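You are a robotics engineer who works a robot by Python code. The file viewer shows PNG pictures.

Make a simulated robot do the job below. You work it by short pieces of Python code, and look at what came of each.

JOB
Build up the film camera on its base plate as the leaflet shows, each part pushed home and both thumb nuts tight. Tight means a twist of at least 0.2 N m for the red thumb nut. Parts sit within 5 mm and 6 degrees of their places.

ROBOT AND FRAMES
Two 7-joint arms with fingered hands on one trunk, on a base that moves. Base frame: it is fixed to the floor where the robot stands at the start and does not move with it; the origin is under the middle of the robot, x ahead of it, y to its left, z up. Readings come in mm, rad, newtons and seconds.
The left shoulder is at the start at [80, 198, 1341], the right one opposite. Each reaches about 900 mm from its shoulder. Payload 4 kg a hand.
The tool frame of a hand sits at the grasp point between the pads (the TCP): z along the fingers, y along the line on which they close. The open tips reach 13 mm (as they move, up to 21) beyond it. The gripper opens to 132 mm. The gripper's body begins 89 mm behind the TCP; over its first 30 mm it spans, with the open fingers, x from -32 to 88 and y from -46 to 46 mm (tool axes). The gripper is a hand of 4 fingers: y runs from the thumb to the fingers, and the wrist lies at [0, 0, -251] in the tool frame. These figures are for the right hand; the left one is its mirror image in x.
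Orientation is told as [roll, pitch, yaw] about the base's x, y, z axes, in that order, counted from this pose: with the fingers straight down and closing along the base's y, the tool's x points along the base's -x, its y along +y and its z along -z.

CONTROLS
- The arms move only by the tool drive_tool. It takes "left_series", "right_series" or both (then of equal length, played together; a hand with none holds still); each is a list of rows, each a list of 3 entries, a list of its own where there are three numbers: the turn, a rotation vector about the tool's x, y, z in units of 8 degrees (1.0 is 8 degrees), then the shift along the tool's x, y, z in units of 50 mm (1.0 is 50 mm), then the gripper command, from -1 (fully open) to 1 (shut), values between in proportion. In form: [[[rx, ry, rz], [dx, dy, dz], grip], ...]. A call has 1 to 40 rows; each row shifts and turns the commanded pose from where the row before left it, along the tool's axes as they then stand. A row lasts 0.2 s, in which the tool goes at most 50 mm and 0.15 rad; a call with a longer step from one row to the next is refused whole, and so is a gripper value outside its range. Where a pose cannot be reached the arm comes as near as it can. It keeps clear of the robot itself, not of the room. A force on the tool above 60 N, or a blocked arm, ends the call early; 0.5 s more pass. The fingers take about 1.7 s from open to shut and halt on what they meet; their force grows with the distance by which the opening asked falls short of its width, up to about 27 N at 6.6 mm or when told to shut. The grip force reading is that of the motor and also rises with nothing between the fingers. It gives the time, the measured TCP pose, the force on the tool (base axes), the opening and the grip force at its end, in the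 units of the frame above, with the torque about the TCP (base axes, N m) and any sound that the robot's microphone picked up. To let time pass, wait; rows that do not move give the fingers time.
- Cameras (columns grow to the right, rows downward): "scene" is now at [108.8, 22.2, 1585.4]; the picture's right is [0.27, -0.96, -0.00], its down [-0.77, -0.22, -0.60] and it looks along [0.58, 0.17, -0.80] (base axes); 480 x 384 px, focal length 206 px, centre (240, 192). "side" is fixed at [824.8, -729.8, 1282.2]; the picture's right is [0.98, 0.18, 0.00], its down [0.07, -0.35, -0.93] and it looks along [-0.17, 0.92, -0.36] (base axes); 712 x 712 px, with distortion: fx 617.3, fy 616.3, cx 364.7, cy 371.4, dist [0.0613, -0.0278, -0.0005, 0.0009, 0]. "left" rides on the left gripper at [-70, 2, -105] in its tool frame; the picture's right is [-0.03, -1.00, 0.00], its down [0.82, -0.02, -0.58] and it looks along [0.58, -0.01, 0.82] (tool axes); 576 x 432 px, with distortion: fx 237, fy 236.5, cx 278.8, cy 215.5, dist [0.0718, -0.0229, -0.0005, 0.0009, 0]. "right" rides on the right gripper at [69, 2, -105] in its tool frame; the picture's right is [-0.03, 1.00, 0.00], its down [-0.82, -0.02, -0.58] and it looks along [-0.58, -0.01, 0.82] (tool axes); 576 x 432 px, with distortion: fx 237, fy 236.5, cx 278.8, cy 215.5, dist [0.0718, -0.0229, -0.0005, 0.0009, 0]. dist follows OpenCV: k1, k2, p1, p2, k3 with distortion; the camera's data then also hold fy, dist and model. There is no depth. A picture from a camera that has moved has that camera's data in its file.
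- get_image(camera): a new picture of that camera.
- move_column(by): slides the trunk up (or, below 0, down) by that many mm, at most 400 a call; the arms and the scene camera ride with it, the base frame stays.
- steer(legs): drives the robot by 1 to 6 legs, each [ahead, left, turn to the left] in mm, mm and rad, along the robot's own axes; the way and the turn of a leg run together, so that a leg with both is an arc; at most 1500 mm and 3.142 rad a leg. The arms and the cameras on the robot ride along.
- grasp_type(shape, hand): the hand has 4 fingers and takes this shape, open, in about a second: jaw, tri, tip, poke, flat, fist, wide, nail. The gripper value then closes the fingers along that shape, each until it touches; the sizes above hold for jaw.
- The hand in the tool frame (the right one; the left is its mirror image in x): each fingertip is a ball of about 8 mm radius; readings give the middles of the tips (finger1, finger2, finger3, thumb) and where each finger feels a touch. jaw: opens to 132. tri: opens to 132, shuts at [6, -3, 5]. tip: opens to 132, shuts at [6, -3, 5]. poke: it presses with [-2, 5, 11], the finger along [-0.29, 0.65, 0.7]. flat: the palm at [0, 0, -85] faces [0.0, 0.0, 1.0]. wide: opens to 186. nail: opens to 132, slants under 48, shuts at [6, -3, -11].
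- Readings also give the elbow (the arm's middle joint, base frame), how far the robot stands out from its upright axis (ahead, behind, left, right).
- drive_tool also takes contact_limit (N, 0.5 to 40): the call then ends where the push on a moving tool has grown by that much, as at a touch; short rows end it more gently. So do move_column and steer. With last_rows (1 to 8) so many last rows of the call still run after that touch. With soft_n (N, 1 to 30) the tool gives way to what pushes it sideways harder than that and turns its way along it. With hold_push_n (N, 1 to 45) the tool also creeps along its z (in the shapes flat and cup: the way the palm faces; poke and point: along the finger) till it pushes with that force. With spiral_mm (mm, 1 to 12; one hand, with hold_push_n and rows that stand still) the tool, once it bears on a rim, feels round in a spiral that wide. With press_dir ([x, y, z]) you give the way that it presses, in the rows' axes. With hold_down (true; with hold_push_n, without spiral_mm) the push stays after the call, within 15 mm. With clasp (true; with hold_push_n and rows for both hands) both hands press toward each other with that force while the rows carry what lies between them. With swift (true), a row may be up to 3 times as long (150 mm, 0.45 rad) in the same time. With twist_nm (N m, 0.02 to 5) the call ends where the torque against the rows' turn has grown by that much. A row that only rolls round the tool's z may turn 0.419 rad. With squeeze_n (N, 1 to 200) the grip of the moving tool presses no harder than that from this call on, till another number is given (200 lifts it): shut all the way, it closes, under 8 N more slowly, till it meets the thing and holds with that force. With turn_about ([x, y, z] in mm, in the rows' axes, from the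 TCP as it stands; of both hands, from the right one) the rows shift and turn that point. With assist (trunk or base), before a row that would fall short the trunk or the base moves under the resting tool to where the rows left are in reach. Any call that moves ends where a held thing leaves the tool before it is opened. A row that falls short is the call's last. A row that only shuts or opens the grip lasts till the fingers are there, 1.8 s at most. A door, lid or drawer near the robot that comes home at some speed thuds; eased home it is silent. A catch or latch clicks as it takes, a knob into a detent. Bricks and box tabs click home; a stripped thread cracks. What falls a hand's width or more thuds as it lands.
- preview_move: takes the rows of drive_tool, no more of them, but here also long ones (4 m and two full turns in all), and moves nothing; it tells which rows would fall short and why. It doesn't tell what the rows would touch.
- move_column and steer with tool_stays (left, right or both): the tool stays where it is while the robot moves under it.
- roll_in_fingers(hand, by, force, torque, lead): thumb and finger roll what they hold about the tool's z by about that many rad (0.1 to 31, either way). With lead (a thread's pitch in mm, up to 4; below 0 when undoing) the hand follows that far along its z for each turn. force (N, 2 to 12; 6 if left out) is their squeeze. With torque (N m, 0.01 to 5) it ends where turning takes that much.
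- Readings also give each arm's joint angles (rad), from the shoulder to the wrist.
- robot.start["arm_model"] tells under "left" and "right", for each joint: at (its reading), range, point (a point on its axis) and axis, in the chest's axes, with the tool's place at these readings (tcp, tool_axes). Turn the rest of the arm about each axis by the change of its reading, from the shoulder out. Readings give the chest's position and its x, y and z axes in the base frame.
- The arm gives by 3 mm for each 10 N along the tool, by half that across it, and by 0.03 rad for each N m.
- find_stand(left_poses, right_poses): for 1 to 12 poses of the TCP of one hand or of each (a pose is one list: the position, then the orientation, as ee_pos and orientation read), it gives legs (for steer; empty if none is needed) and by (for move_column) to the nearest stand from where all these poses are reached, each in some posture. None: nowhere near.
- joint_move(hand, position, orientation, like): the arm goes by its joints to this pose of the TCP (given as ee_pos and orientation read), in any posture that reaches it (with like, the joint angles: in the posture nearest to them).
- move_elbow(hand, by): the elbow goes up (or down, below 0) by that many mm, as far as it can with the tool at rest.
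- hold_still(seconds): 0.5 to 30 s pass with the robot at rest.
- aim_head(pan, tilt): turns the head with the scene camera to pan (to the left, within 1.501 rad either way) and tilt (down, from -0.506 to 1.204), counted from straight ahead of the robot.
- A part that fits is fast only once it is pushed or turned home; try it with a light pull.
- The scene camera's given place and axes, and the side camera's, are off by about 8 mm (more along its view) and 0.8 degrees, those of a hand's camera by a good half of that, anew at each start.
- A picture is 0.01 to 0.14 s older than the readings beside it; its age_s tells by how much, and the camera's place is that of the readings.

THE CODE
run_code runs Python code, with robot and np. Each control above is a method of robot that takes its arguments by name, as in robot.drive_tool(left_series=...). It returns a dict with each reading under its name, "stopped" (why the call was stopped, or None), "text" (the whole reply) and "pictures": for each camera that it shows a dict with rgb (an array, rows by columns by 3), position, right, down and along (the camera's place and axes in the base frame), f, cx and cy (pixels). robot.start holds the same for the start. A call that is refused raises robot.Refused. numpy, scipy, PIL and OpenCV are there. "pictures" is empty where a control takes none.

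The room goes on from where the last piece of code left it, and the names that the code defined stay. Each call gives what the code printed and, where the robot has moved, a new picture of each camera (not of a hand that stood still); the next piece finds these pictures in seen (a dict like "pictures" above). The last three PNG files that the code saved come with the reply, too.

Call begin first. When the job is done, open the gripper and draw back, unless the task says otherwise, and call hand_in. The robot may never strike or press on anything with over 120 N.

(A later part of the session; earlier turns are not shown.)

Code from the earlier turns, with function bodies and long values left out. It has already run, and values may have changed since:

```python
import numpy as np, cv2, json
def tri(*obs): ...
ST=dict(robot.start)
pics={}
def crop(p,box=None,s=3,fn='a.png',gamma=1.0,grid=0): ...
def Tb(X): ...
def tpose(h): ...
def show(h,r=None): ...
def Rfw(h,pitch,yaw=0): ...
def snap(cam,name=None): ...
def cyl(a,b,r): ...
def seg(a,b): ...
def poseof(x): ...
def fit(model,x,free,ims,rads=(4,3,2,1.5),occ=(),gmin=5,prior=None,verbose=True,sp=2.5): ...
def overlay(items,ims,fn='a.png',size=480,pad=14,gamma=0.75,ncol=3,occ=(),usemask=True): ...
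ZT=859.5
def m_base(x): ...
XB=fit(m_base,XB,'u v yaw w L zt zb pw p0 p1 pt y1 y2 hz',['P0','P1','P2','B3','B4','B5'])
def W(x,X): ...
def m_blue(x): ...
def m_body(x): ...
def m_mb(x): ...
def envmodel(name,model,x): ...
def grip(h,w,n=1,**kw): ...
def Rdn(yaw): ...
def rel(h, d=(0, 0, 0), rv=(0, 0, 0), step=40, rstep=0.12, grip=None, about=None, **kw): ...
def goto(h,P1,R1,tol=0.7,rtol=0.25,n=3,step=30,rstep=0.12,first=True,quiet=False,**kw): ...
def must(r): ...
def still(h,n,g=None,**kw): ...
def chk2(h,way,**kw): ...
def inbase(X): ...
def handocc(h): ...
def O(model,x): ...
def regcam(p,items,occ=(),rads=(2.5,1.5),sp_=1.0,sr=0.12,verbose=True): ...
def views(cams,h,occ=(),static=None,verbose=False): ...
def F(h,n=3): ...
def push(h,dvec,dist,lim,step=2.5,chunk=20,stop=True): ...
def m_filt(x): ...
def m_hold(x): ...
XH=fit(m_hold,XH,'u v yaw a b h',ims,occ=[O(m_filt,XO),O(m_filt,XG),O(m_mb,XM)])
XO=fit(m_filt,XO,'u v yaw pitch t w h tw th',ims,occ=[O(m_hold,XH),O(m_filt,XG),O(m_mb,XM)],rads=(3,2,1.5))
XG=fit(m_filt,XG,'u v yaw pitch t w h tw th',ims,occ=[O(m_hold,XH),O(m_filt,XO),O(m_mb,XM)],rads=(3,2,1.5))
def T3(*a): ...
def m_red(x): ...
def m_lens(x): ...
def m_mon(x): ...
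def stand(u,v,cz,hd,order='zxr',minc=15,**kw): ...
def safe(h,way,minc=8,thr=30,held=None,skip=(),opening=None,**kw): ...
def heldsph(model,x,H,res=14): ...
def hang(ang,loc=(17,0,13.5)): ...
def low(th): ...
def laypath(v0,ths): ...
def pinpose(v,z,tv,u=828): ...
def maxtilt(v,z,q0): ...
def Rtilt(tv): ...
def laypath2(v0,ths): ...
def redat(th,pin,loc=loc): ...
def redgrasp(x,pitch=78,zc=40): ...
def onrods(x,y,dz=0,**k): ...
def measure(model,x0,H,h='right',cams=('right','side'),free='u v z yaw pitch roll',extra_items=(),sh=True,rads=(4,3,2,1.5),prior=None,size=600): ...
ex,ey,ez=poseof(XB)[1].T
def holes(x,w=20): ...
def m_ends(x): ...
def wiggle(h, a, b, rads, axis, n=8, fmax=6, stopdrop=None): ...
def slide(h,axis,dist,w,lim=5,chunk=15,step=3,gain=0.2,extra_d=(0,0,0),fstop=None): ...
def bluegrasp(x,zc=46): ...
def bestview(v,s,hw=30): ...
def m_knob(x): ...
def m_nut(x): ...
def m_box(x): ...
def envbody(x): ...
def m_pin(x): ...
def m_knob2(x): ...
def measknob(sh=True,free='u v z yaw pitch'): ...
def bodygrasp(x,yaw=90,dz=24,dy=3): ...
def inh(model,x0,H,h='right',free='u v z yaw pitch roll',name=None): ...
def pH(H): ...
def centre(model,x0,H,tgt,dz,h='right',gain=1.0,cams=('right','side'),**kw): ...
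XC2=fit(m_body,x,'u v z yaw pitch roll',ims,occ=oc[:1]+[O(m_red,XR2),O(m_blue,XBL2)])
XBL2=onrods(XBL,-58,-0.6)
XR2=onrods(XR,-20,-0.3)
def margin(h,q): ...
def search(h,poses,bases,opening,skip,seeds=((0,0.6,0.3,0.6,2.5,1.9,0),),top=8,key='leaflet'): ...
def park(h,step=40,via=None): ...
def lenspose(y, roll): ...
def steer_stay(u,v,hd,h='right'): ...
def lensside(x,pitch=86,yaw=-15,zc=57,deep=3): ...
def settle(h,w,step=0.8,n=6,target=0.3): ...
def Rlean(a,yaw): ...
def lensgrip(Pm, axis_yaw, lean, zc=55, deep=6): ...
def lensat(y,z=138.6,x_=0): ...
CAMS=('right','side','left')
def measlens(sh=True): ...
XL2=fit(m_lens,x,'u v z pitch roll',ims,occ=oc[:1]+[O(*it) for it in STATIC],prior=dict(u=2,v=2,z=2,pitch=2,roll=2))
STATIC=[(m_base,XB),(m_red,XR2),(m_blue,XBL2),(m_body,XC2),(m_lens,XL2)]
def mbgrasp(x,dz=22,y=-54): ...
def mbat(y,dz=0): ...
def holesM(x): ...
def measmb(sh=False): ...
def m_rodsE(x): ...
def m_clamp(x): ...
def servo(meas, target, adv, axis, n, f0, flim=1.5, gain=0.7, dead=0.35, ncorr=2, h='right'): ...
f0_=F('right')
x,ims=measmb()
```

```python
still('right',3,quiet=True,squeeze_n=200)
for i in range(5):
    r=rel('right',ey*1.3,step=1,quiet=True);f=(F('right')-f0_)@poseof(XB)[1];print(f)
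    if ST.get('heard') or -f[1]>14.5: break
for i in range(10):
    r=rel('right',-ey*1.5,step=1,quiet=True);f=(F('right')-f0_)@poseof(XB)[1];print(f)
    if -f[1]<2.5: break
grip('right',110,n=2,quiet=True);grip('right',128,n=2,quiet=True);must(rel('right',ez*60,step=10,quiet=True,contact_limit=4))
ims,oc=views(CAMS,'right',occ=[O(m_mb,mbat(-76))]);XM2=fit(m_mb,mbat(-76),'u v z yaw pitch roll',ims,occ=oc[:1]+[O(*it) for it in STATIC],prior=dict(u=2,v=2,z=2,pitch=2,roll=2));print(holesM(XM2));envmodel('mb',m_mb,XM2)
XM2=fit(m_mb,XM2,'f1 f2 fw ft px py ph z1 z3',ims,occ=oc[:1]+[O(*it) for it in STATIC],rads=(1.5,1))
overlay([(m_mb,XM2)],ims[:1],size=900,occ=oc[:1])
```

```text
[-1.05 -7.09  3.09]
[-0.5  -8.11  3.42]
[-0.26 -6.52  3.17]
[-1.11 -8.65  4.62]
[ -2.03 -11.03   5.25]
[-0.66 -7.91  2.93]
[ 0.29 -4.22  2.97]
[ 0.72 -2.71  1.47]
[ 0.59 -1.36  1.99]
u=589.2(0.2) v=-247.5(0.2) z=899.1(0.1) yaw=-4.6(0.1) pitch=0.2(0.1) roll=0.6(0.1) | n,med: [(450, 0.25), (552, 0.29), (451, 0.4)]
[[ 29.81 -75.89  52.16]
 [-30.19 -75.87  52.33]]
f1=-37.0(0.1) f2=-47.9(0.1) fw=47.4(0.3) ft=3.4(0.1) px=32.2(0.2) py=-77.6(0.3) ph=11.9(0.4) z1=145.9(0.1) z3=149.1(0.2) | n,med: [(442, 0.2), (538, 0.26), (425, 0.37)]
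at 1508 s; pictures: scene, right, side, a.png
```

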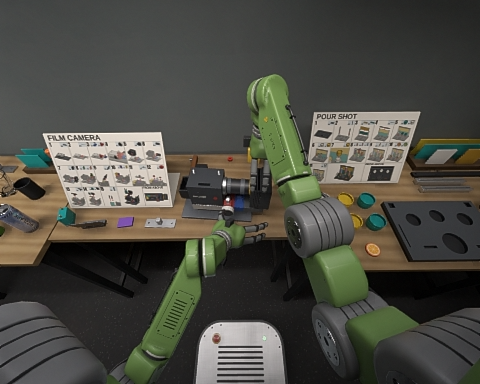

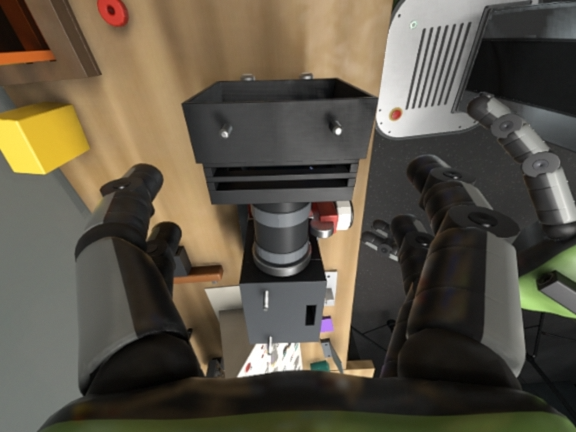

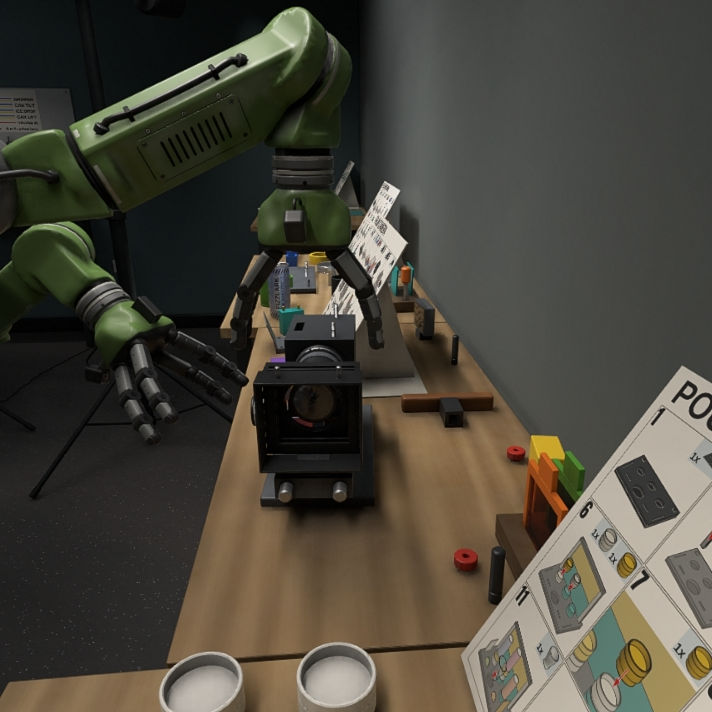

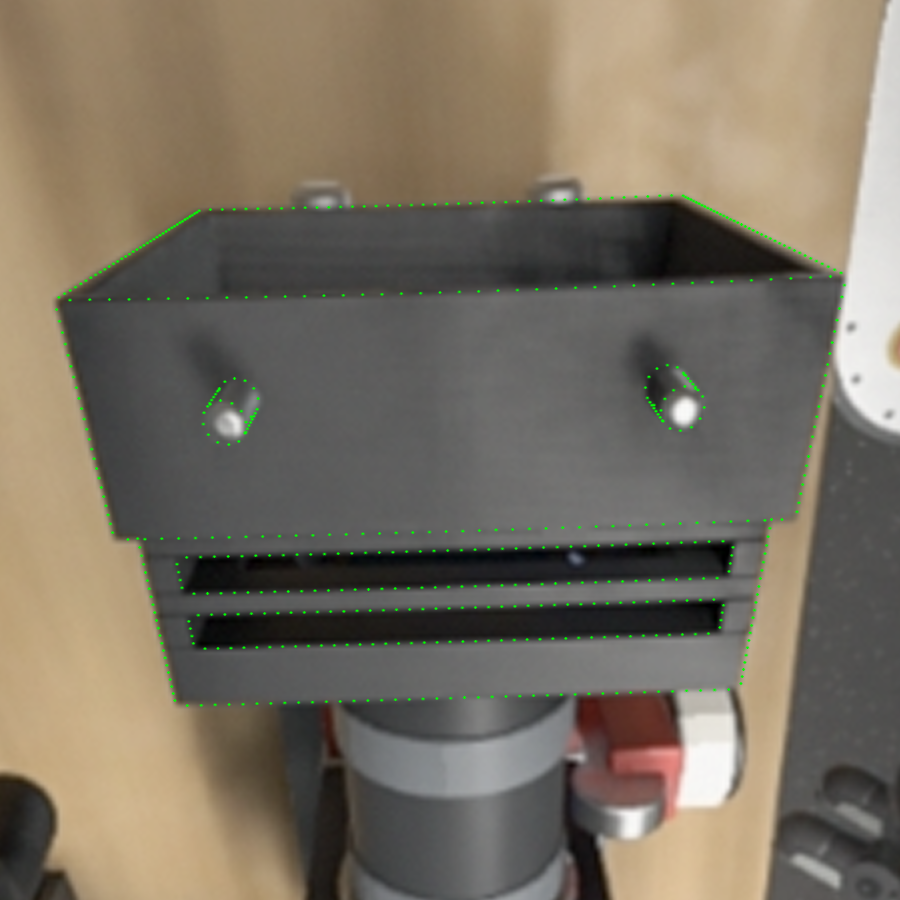

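```python
STATIC=[(m_base,XB),(m_red,XR2),(m_blue,XBL2),(m_body,XC2),(m_lens,XL2),(m_mb,XM2)]
def filtgrasp(x,zc=116.5):
    Pm,Rm=poseof(x);R=Rm@Rdn(0);return W(x,[0,0,zc])-R@[-18,0,5],R
def filtat(x,slot,z):
    p_=W(XM2,[0,XM2[slot],z]);return dict(x,u=p_[0],v=p_[1],z=p_[2],yaw=XM2['yaw']+90,pitch=0,roll=0)
print(robot.start['text'][:1500] if 'text' in robot.start else '')
pick=[filtgrasp(XO),filtgrasp(dict(XG,z=ZT+60))];ins=[filtgrasp(filtat(XO,'f1',160)),filtgrasp(filtat(XO,'f1',50))]
print('pick');o=search('right',pick,[(u,v,z,0) for u in(140,170,200) for v in(-180,-230) for z in(1380,1440,1500)],50,(),key='wall',top=5)
print('ins');o=search('right',ins,[(u,v,z,0) for u in(-40,20,80,170) for v in(-180,-230) for z in(1440,1500,1560)],36,(),key='mb',top=40)
```

```text
t: 0.0
left_ee_pos: [350.8, 164.7, 987.1]
left_orientation: [-0.002, 0.0, 0.001]
left_force: [-1.0, 0.2, 0.3]
left_wrist_torque: [-0.05, -0.02, -0.01]
left_opening: 132.0
left_grasp_force: 0.1
left_shape: jaw
left_fingertips: [[-17.6, 74.0, 4.7], [17.9, 73.7, 5.0], [17.9, -73.9, 4.6], [-17.4, -73.8, 5.2]]
left_joint angles: [-0.12, -1.04, 1.66, 1.396, 1.986, 2.707, -2.606]
left_elbow: [62.5, 200.0, 1140.5]
right_ee_pos: [366.7, -127.8, 987.0]
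right_orientation: [-0.002, -0.001, 0.0]
right_force: [0.4, 0.4, 0.0]
right_wrist_torque: [0.0, -0.01, -0.01]
right_opening: 131.8
right_grasp_force: 0.1
right_shape: jaw
right_fingertips: [[18.0, 73.7, 4.9], [-18.2, 74.2, 5.7], [-17.5, -74.7, 5.0], [17.6, -75.0, 5.2]]
right_joint angles: [-0.239, -0.867, 1.571, 1.358, 1.847, 2.861, 0.515]
right_elbow: [90.3, -195.7, 1127.1]
trunk travel left (down, up): [-750.0, 90.0]
robot x, y, heading: [0.6, 4.1, 0.003]
stands out: [447.0, 275.0, 275.0, 293.0]
chest position: [1.4, -0.0, 1340.1]
chest axes: [[1.0, 0.0, -0.0008], [0.0, 1.0, -0.0001], [0.0008, 0.0001, 1.0]]
head pan, tilt: [0.278, 0.923]
pick
(140, -180, 1380, 0) {'wall': 38, 'leafletR': 38, 'orange': 5, 'green': 17} 0.53 [0.08 0.66 0.44 0.7  2.33 2.26 0.68] [0.07 0.85 0.41 0.57 2.29 2.32 0.65]
(140, -180, 1440, 0) {'wall': 38, 'leafletR': 38, 'orange': 5, 'green': 17} 0.4 [0.08 0.7  0.29 0.67 2.46 2.03 0.81] [0.07 0.85 0.28 0.57 2.42 2.1  0.78]
(140, -230, 1380, 0) {'wall': 38, 'leafletR': 38, 'orange': 5, 'green': 17} 0.53 [-0.01  0.65  0.44  0.71  2.32  2.27  0.76] [-0.01  0.83  0.42  0.58  2.28  2.33  0.72]
(140, -230, 1440, 0) {'wall': 38, 'leafletR': 38, 'orange': 5, 'green': 17} 0.4 [-0.01  0.69  0.29  0.68  2.46  2.04  0.89] [-0.01  0.84  0.28  0.58  2.41  2.12  0.86]
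(170, -180, 1380, 0) {'wall': 38, 'leafletR': 38, 'orange': 5, 'green': 17} 0.39 [0.08 0.48 0.59 0.8  2.24 2.38 0.59] [0.08 0.64 0.6  0.67 2.18 2.47 0.53]
ins
(-40, -180, 1500, 0) {'lens': 30, 'mb': -2} 0.34 [-0.13  0.51  0.87  0.56  2.14  2.52 -0.79] [-0.13  0.51  0.53  0.73  2.36  2.2  -0.56]
(-40, -180, 1560, 0) {'lens': 30, 'mb': -2} 0.36 [-0.13  0.48  0.72  0.64  2.28  2.34 -0.65] [-0.13  0.55  0.38  0.68  2.5   1.96 -0.43]
(-40, -230, 1500, 0) {'lens': 30, 'mb': -2} 0.37 [-0.22  0.56  0.81  0.56  2.16  2.5  -0.68] [-0.22  0.57  0.47  0.71  2.38  2.17 -0.46]
(-40, -230, 1560, 0) {'lens': 30, 'mb': -2} 0.35 [-0.22  0.54  0.66  0.63  2.29  2.31 -0.55] [-0.22  0.62  0.32  0.64  2.52  1.93 -0.32]
(20, -180, 1560, 0) {'lens': 30, 'mb': -2} 0.35 [-0.15  0.16  0.98  0.8   2.14  2.52 -0.77] [-0.15  0.22  0.6   0.91  2.4   2.15 -0.51]
(20, -230, 1560, 0) {'lens': 30, 'mb': -2} 0.36 [-0.25  0.21  0.93  0.79  2.16  2.5  -0.66] [-0.25  0.28  0.55  0.89  2.41  2.13 -0.4 ]
(80, -230, 1560, 0) {'lens': 30, 'mb': -2} 0.23 [-0.28 -0.08  1.14  0.93  2.05  2.63 -0.73] [-0.28  0.01  0.69  1.1   2.33  2.26 -0.45]
(80, -180, 1560, 0) {'lens': 30, 'mb': -2} 0.22 [-0.17 -0.14  1.19  0.95  2.04  2.64 -0.85] [-0.17 -0.04  0.73  1.12  2.32  2.27 -0.57]
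(-40, -230, 1440, 0) {'lens': 30, 'mb': -2} 0.2 [-0.22  0.63  0.93  0.44  2.03  2.66 -0.81] [-0.22  0.56  0.61  0.71  2.24  2.39 -0.6 ]
(-40, -180, 1440, 0) {'lens': 30, 'mb': -2} 0.19 [-0.13  0.57  1.    0.43  2.01  2.68 -0.91] [-0.13  0.5   0.68  0.71  2.22  2.41 -0.7 ]
(20, -230, 1500, 0) {'lens': 30, 'mb': -2} 0.17 [-0.25  0.23  1.11  0.67  2.    2.7  -0.82] [-0.25  0.25  0.69  0.92  2.25  2.37 -0.56]
(20, -180, 1500, 0) {'lens': 30, 'mb': -2} 0.16 [-0.15  0.17  1.18  0.66  1.99  2.7  -0.92] [-0.15  0.19  0.75  0.93  2.24  2.39 -0.67]
(170, -180, 1560, 0) {'lens': 30, 'mb': -2} 0.14 [-0.21 -0.59  1.4   1.21  1.97  2.73 -0.88] [-0.22 -0.39  0.84  1.41  2.26  2.37 -0.59]
(170, -230, 1560, 0) {'lens': 30, 'mb': -2} 0.13 [-0.35 -0.51  1.36  1.17  1.96  2.74 -0.75] [-0.35 -0.32  0.8   1.39  2.25  2.37 -0.45]
(80, -230, 1500, 0) {'lens': 30, 'mb': -2} 0.05 [-0.28 -0.09  1.4   0.75  1.89  2.81 -0.89] [-0.28 -0.02  0.85  1.1   2.15  2.51 -0.63]
(80, -180, 1500, 0) {'lens': 30, 'mb': -2} 0.05 [-0.17 -0.16  1.45  0.76  1.89  2.82 -1.  ] [-0.17 -0.08  0.9   1.11  2.14  2.52 -0.75]
(20, -230, 1440, 0) {'lens': 30, 'mb': -2} 0.02 [-0.25  0.29  1.32  0.45  1.87  2.84 -0.95] [-0.25  0.24  0.88  0.86  2.08  2.6  -0.73]
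(20, -180, 1440, 0) {'lens': 30, 'mb': -2} 0.02 [-0.15  0.23  1.39  0.44  1.86  2.85 -1.05] [-0.15  0.18  0.94  0.86  2.07  2.61 -0.84]
at 1508 s; pictures: none, as the robot has not moved
```

```python
P,R=tpose('right');safe('right',[(P+[20,-80,20],Rdn(45))],quiet=True)
park('left',via=[(np.array([420,-40,1040.]),Rfw('left',45,-15))],step=30)
stand(145,-220,1428,0,'zx');show('right')
grip('right',52,n=2,quiet=True)
Pg,Rg=filtgrasp(XO)
safe('right',[(Pg+[-10,0,90],Rg)],step=25,quiet=True);goto('right',Pg+[0,0,35],Rg,step=12,n=1)
ims,oc=views(['right','side'],'right',occ=[O(m_filt,XO),O(m_filt,XG)],verbose=True)
snap('right','FO0')
xo=fit(m_filt,XO,'u v yaw pitch',[pics['FO0'],ims[1]],occ=oc[:1]+[O(m_hold,XH),O(m_filt,XG)],rads=(3,2,1.2))
xg=fit(m_filt,XG,'u v yaw pitch',[pics['FO0'],ims[1]],occ=oc[:1]+[O(m_hold,XH),O(m_filt,XO)],rads=(3,2,1.2))
overlay([(m_filt,xo),(m_filt,xg)],[pics['FO0'],ims[1]],size=650,occ=oc[:1]+[O(m_hold,XH)])
```

```text
check right IKfail [] near {} q_end [-0.11  0.41  1.26  0.38  1.88  2.82 -0.37]
check left IKfail [] near {'knob': (21, 0, 'finger')} q_end [ 0.46 -0.47  0.96  2.11  2.17  2.64  0.36]
base check {}
stand (array([ 147.48, -222.93,    0.  ]), np.float64(-0.5729577951308238)) 1425.7
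right T-pos [ 741.76 -369.55 1168.3 ] ori [-0.06  0.17 44.75] F [-0.25 -0.14  0.4 ] M [-0.03  0.01  0.02] open 128.2 gf 0.1 q [-0.11  0.37  1.28  0.37  1.97  2.72 -0.28] 
check right IKfail [] near {} q_end [-0.01  0.56  0.62  0.75  2.15  2.5   0.57]
right at [ 792.15 -421.15 1021.02] err [-0.42  0.59 -0.5 ] [ 0.14 -0.1   0.18] F [ 0.49  0.27 -0.7 ] q [-0.01  0.58  0.54  0.66  2.35  2.23  0.78] chestz 1427.6
reg side [ 0.41 -0.9   0.57 -0.02  0.07 -0.07] 1212
u=810.8(0.5) v=-419.7(0.2) yaw=-1.4(0.2) pitch=1.1(0.3) | n,med: [(111, 0.36), (126, 0.49)]
u=828.5(0.8) v=-420.1(0.3) yaw=1.6(0.5) pitch=4.1(0.5) | n,med: [(86, 0.67), (73, 0.54)]
at 1523 s; pictures: scene, right, left, side, a.png
```

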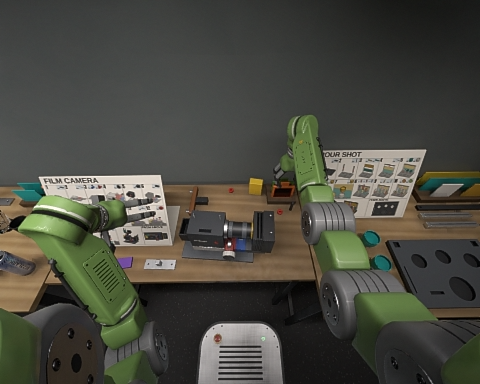

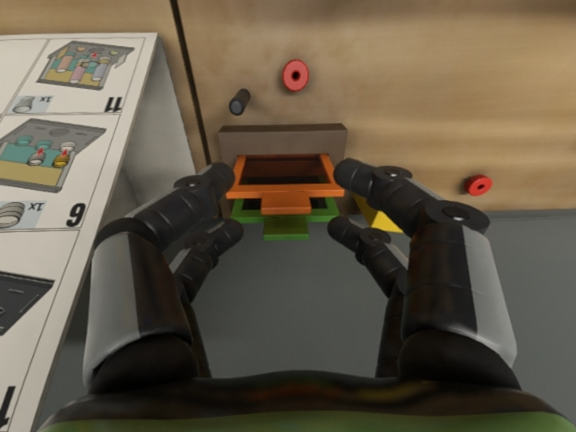

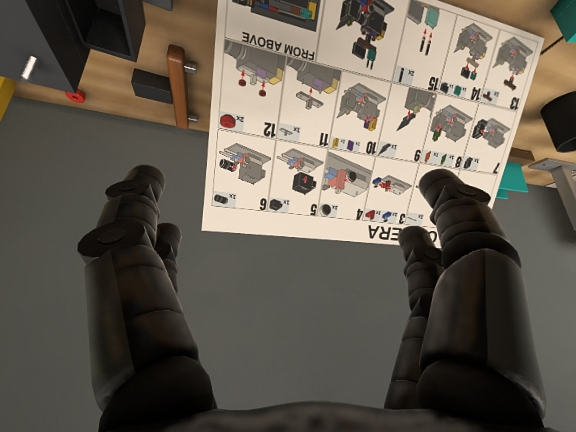

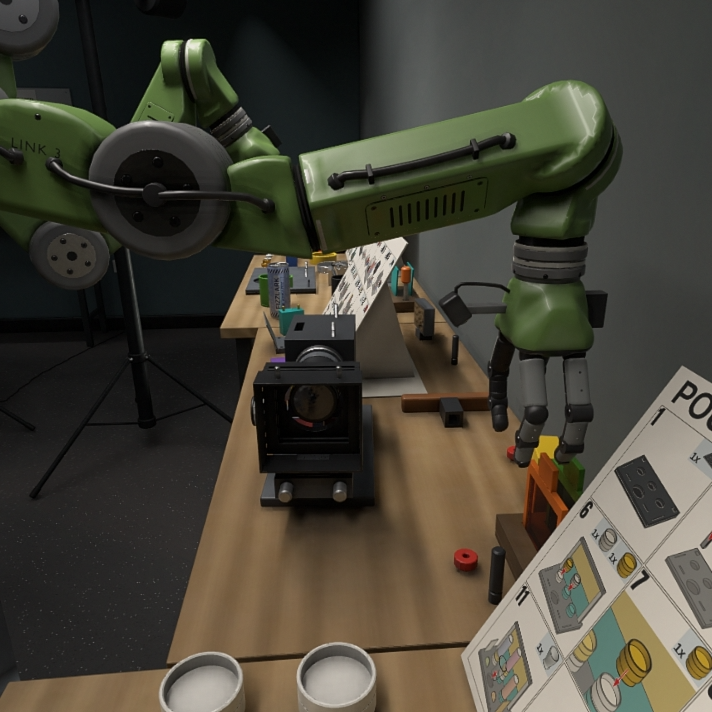

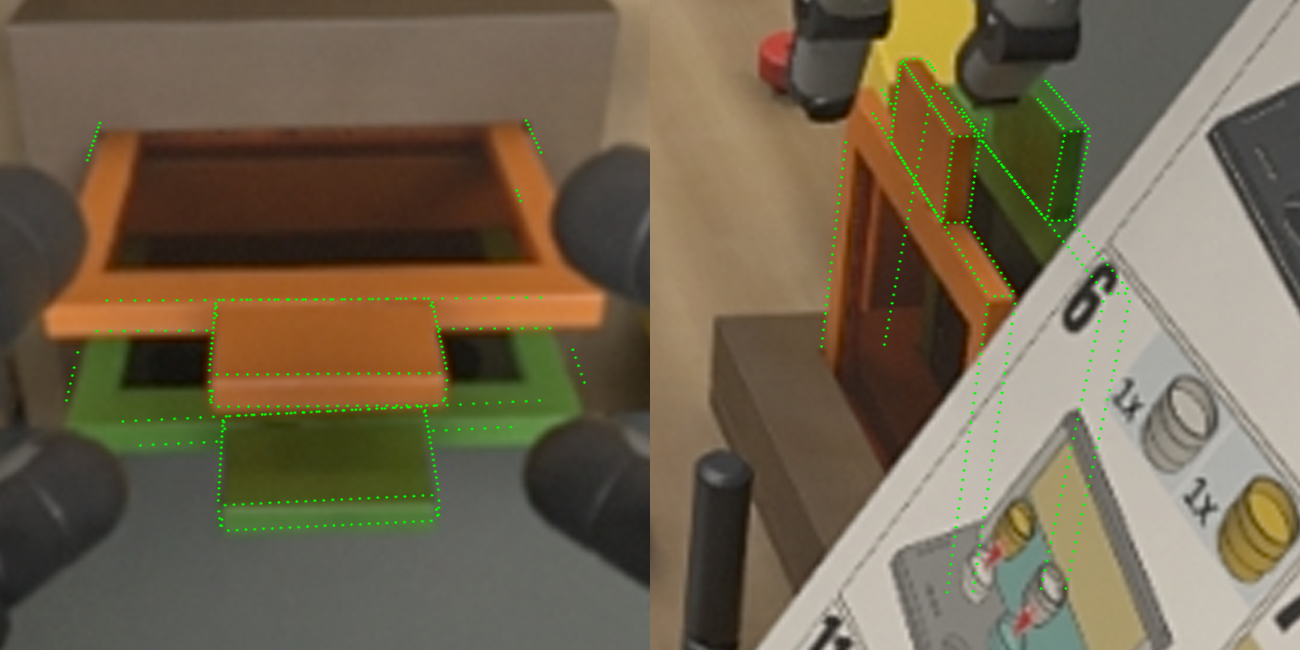

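```python
def fingerocc(h,r=9):
    P,R=tpose(h);fo=[]
    for t in ST[h+'_fingertips']:
        t=np.array(t);sg=np.sign(t[1]) if abs(t[1])>1 else 1;y=abs(t[1])
        if ST[h+'_shape']=='nail' and y<33: k2=t+[0,sg*23,-8];k=np.array([t[0],sg*(53+0.42*y),-53])
        else: k2=t+[0,sg*np.interp(y,[8,17,28,74],[15,14,13,-3]),-20];k=np.array([t[0],sg*(36+0.62*y if y<45 else 54+0.2*y),-45])
        fo+=[cyl(k2,t+(t-k2)*0.32,r),cyl(k2,k,r+2),cyl(k,[t[0],sg*28,-95],r+3)]
    return (P,R,fo)
def nomask(p):
    p['fm']=np.zeros(p['rgb'].shape[:2],np.uint8)
    if p['cam'] in('left','right'): p['fm'][(395 if p['cam']=='left' else 365):]=1
    return p
def m_filt2(x):
    t=x['t']/2;w=x['w']/2-x['fb'];return m_filt(x)+[seg([s*t,-w,x['fb']],[s*t,-w,x['h']-x['fb']]) for s in(-1,1)]+[seg([s*t,w,x['fb']],[s*t,w,x['h']-x['fb']]) for s in(-1,1)]
p=nomask(pics['FO0']);fo=fingerocc('right')
xo=fit(m_filt,XO,'u v z yaw',[p],occ=[fo,O(m_hold,XH)],rads=(3,2,1.2),sp=1.5)
xo=fit(m_filt,xo,'u v z yaw pitch t tw th',[p],occ=[fo,O(m_hold,XH)],rads=(1.5,1.2),sp=1.5,prior=dict(pitch=0.7,t=0.3,tw=0.5,th=1))
xg=fit(m_filt,XG,'u v z yaw',[p],occ=[fo,O(m_hold,XH),O(m_filt,xo)],rads=(3,2,1.2),sp=1.5)
overlay([(m_filt,xo),(m_filt,xg)],[p],size=900,occ=[fo,O(m_hold,XH)]);print(W(xo,[0,0,116.5]),W(xg,[0,0,116.5]))
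```

```text
u=810.2(0.9) v=-419.9(0.3) z=861.9(1.5) yaw=5.3(0.5) | n,med: [(90, 0.48)]
u=810.3(1.8) v=-419.8(0.3) z=862.4(1.8) yaw=5.2(0.5) pitch=-0.1(1.0) t=6.2(0.4) tw=35.8(0.6) th=22.1(0.8) | n,med: [(97, 0.46)]
u=841.4(1.2) v=-420.0(0.3) z=853.3(1.6) yaw=4.4(0.7) | n,med: [(114, 0.36)]
[ 810.08 -419.83  978.87] [ 842.2  -419.9   969.79]
at 1523 s; pictures: a.png
```

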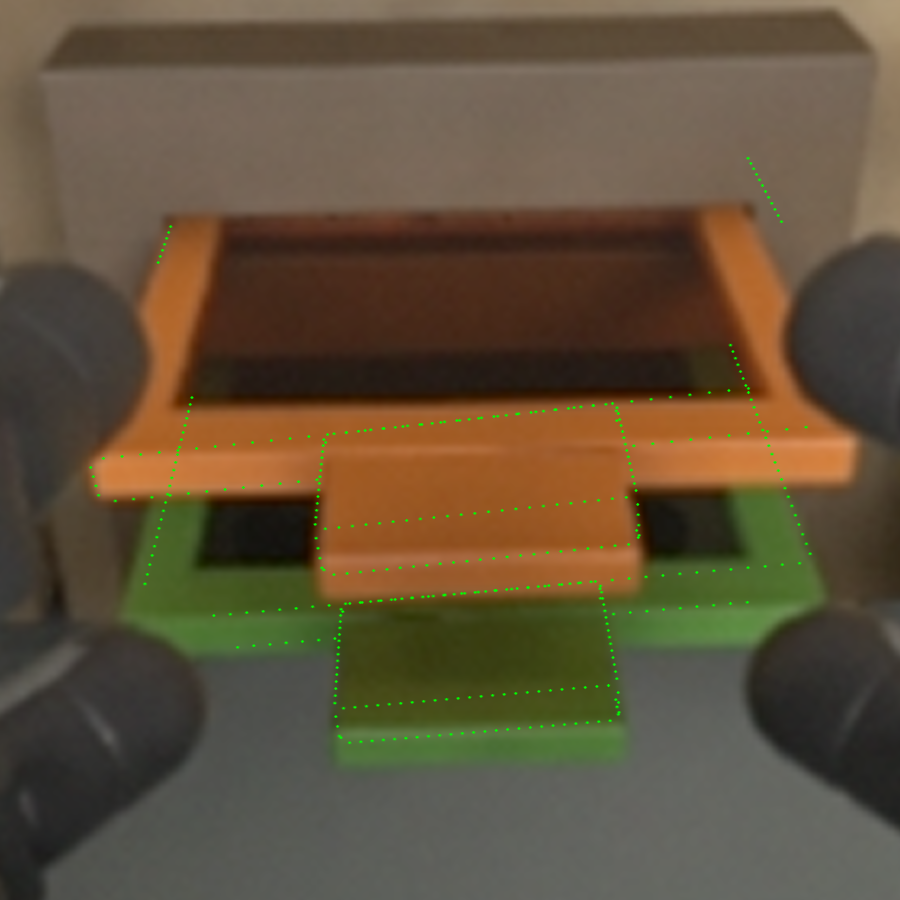

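```python
import inspect
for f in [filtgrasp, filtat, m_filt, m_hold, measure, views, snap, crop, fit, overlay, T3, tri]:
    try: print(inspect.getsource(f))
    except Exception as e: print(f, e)
print(XO, XG, XH, XM2)
show()
```

```text
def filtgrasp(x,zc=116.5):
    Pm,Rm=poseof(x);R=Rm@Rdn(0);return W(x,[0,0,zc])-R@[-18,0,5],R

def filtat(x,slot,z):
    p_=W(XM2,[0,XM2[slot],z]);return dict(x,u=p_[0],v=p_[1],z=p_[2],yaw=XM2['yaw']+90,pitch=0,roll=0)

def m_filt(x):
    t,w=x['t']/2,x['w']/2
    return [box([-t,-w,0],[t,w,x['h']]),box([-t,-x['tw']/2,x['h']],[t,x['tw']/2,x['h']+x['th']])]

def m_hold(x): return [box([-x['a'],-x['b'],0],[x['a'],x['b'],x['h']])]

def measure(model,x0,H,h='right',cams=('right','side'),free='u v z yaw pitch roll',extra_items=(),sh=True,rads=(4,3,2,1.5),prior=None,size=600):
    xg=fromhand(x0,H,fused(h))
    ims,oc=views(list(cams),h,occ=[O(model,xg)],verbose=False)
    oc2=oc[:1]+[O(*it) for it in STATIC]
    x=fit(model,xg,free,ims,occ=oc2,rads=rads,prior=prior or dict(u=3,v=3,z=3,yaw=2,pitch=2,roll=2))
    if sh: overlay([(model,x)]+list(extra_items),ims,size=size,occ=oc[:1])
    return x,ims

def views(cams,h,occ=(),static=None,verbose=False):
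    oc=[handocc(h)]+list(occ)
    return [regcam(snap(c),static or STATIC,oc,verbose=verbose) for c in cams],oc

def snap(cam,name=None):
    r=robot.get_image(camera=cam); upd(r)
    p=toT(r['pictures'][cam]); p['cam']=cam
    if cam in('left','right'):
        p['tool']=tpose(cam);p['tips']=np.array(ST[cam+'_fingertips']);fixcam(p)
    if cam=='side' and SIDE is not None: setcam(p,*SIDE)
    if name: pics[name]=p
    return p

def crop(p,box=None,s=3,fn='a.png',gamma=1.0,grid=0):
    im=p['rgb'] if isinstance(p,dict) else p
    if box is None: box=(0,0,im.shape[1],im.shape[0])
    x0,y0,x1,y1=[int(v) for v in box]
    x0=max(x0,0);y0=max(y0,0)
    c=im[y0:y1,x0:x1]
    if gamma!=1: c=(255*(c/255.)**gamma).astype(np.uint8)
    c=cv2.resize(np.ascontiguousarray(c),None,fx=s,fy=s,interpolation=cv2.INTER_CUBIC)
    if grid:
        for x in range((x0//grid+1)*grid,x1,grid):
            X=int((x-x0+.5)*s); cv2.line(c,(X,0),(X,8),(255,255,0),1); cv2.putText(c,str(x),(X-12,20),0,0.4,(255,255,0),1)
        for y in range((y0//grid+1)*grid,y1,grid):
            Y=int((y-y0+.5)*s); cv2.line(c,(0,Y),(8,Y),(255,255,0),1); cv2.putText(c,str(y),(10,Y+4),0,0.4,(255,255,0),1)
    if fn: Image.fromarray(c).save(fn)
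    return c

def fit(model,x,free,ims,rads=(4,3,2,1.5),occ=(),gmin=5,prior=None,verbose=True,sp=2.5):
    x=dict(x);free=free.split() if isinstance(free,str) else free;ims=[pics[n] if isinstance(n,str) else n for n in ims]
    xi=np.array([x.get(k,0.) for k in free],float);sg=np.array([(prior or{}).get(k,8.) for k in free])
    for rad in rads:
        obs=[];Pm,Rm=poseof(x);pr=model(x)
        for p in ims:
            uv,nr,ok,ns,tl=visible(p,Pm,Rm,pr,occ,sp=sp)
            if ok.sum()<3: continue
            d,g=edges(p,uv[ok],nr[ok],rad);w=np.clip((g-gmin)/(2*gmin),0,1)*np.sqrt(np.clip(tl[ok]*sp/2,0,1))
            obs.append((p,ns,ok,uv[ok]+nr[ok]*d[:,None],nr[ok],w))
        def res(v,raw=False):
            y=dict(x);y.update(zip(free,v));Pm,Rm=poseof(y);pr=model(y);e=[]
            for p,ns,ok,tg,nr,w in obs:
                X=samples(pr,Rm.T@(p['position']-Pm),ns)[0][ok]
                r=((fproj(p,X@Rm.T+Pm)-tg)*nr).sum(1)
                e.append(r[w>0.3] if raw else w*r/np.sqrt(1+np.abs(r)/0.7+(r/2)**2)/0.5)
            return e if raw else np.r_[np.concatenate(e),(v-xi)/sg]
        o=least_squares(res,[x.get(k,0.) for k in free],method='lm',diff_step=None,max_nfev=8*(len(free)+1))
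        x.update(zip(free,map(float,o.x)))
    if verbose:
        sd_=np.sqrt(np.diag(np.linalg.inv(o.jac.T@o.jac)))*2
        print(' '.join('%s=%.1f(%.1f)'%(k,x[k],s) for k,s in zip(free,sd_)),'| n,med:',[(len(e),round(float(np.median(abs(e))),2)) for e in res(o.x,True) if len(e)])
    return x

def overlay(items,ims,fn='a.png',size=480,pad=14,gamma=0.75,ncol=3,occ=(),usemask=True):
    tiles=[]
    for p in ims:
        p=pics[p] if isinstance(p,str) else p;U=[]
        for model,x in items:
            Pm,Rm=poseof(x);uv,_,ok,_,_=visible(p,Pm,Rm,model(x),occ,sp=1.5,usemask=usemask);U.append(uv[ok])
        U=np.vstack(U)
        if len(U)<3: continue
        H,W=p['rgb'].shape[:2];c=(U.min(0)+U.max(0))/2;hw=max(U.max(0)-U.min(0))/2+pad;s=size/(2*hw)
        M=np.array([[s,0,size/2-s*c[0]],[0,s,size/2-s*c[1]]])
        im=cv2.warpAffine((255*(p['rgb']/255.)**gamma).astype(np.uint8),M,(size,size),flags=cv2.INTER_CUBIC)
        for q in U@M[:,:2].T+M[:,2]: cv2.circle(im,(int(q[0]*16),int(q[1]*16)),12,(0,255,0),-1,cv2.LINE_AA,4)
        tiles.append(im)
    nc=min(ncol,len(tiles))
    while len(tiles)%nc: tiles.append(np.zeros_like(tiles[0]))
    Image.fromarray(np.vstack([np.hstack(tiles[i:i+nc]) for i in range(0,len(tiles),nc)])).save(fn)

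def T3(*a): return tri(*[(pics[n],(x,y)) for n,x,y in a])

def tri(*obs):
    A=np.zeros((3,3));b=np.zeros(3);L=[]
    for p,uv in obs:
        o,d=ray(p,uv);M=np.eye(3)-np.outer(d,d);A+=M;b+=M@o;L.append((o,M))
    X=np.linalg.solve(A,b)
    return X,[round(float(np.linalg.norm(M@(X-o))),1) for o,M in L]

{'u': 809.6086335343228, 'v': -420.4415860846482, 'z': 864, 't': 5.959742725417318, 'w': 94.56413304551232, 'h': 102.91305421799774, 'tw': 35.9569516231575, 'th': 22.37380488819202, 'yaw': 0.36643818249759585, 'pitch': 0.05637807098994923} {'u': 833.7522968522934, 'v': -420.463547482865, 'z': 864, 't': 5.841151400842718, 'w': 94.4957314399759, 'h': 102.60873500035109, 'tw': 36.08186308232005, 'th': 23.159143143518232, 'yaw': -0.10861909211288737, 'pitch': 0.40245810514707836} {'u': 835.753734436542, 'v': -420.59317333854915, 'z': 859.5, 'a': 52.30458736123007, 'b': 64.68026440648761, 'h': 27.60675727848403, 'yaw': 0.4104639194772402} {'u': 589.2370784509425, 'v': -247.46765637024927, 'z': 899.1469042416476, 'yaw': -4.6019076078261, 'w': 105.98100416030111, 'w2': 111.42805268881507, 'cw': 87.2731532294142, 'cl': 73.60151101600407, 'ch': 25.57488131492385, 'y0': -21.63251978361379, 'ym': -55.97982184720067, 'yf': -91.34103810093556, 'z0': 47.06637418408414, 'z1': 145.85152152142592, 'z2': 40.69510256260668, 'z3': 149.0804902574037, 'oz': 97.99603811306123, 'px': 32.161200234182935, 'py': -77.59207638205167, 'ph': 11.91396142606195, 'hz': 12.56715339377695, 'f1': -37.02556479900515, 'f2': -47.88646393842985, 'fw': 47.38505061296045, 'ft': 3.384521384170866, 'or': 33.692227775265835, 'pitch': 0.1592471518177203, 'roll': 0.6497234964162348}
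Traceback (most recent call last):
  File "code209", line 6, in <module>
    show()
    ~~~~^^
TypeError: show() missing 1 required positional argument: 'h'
at 1523 s; pictures: none, as the robot has not moved
```

```python
show('right')
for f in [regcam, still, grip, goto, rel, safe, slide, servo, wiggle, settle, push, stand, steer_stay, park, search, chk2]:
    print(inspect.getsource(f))
p=snap('right','FO1'); s=snap('scene','FOs'); sd=snap('side','FOd')
crop(p,None,2,'a.png',gamma=0.8,grid=50)
crop(s,None,2,'b.png',gamma=0.8,grid=50)
crop(sd,None,1.5,'c.png',gamma=0.8,grid=50)
```

```text
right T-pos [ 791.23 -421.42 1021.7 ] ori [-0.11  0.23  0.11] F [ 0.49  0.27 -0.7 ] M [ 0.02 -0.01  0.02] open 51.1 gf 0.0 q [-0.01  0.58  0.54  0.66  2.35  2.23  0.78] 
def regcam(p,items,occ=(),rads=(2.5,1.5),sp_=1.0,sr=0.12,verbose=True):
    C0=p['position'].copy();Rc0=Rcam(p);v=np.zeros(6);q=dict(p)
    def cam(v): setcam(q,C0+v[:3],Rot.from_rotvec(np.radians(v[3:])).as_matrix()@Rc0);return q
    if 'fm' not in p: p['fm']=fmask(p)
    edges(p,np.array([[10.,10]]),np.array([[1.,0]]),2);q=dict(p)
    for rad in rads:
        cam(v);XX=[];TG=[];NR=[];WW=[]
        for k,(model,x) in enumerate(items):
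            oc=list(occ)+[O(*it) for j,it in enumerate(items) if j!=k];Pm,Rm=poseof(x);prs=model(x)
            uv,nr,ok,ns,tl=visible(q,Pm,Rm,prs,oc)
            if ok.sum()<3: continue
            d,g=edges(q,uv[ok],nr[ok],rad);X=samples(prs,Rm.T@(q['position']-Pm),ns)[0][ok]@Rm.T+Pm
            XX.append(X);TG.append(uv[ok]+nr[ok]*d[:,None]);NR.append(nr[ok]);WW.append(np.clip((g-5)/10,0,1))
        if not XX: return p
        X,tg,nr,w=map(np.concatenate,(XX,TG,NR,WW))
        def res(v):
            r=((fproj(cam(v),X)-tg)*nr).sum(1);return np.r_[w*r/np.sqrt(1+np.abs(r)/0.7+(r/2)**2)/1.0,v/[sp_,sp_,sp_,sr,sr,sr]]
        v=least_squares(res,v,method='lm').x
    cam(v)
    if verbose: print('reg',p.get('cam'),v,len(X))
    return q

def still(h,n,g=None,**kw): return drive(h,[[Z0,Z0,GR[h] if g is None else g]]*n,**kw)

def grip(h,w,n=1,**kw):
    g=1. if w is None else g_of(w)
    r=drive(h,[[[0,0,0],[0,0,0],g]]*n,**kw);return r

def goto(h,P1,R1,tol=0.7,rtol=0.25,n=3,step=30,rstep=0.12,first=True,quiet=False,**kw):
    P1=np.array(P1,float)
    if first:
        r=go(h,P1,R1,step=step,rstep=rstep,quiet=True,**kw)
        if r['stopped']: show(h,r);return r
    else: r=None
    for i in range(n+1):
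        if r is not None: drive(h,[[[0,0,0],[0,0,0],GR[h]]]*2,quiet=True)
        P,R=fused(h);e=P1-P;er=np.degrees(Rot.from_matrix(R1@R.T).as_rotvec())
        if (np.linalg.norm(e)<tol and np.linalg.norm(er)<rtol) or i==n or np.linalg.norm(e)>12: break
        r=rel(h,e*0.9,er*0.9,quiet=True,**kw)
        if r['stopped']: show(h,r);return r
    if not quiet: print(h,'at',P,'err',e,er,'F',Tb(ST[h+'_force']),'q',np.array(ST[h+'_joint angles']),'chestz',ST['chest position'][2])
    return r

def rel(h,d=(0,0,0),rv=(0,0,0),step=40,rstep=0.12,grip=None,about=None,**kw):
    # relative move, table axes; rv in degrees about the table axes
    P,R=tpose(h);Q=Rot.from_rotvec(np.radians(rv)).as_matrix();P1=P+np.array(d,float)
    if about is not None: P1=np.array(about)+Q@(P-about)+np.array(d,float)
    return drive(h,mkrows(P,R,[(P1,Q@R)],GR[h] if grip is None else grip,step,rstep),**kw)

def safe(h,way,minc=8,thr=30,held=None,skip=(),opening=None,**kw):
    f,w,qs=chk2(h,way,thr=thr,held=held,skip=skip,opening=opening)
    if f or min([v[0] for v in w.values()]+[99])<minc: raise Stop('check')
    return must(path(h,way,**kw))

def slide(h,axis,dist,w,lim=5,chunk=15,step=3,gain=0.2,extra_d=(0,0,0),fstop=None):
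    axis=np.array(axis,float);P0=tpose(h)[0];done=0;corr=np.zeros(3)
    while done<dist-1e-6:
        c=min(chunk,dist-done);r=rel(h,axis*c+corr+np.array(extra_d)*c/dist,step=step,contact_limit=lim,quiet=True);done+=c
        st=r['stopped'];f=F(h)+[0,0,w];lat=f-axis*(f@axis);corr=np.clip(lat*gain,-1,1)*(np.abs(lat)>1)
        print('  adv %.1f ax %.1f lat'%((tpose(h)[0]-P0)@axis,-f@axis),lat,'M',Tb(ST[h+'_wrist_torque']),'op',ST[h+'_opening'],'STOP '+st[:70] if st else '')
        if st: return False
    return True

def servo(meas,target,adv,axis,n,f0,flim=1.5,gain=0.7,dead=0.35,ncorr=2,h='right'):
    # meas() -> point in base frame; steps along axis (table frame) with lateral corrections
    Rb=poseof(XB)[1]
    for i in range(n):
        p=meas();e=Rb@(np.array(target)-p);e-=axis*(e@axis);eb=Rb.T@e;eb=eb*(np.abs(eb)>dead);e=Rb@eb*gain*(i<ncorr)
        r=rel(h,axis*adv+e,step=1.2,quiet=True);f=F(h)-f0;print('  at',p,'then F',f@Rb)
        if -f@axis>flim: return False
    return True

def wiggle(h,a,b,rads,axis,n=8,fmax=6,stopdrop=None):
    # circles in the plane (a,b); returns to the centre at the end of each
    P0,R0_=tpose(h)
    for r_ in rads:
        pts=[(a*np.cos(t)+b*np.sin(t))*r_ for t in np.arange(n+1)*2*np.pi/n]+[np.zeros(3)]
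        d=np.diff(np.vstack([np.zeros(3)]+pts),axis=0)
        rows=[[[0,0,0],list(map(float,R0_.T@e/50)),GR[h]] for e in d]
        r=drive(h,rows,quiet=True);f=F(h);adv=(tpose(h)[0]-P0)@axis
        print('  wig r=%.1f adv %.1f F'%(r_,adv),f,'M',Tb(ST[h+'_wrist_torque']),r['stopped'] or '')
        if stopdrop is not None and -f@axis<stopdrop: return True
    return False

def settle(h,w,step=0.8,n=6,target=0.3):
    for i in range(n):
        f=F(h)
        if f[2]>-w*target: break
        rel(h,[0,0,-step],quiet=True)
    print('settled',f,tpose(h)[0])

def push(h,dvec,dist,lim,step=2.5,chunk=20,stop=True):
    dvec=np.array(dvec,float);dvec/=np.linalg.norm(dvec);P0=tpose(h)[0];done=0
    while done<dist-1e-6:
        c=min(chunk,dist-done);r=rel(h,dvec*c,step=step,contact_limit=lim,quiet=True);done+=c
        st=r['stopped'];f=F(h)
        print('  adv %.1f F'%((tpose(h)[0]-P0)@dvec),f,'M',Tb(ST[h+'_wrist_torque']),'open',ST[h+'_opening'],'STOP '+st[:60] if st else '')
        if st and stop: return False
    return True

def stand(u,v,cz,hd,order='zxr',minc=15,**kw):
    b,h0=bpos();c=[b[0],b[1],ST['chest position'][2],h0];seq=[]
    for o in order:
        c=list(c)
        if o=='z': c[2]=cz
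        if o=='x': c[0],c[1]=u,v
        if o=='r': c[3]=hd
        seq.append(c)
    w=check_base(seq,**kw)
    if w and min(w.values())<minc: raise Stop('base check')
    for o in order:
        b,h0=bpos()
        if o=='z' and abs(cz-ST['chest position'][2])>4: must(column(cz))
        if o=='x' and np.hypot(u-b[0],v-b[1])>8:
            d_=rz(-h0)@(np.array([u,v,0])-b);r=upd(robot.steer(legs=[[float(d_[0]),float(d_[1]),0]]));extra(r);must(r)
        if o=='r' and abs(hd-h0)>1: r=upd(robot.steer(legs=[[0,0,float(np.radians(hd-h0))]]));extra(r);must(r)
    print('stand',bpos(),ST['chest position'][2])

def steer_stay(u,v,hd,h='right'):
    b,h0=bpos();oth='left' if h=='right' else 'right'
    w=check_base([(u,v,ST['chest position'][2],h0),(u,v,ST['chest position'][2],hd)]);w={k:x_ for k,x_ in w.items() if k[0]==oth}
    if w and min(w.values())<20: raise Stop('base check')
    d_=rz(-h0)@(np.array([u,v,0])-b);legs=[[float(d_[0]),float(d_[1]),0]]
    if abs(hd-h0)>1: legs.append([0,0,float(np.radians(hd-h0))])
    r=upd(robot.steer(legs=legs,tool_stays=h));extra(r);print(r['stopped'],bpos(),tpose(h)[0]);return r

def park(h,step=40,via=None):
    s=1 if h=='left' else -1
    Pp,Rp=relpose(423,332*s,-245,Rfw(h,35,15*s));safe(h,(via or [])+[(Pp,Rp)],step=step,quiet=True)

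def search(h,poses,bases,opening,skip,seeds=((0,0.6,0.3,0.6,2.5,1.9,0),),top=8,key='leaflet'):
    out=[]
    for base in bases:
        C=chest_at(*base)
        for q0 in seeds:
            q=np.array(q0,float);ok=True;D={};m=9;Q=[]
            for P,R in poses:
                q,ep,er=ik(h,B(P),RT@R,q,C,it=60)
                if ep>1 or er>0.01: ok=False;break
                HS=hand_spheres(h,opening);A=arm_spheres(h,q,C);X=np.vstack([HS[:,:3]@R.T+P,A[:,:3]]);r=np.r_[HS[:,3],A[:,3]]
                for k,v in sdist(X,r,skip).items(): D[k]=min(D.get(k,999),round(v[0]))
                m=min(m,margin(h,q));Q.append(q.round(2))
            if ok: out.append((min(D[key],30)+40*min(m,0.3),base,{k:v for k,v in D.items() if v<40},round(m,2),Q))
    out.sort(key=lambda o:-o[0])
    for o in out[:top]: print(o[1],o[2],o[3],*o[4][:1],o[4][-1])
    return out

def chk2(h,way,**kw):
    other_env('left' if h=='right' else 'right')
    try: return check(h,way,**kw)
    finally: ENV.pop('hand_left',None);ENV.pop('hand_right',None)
at 1523 s; pictures: a.png, b.png, c.png
```

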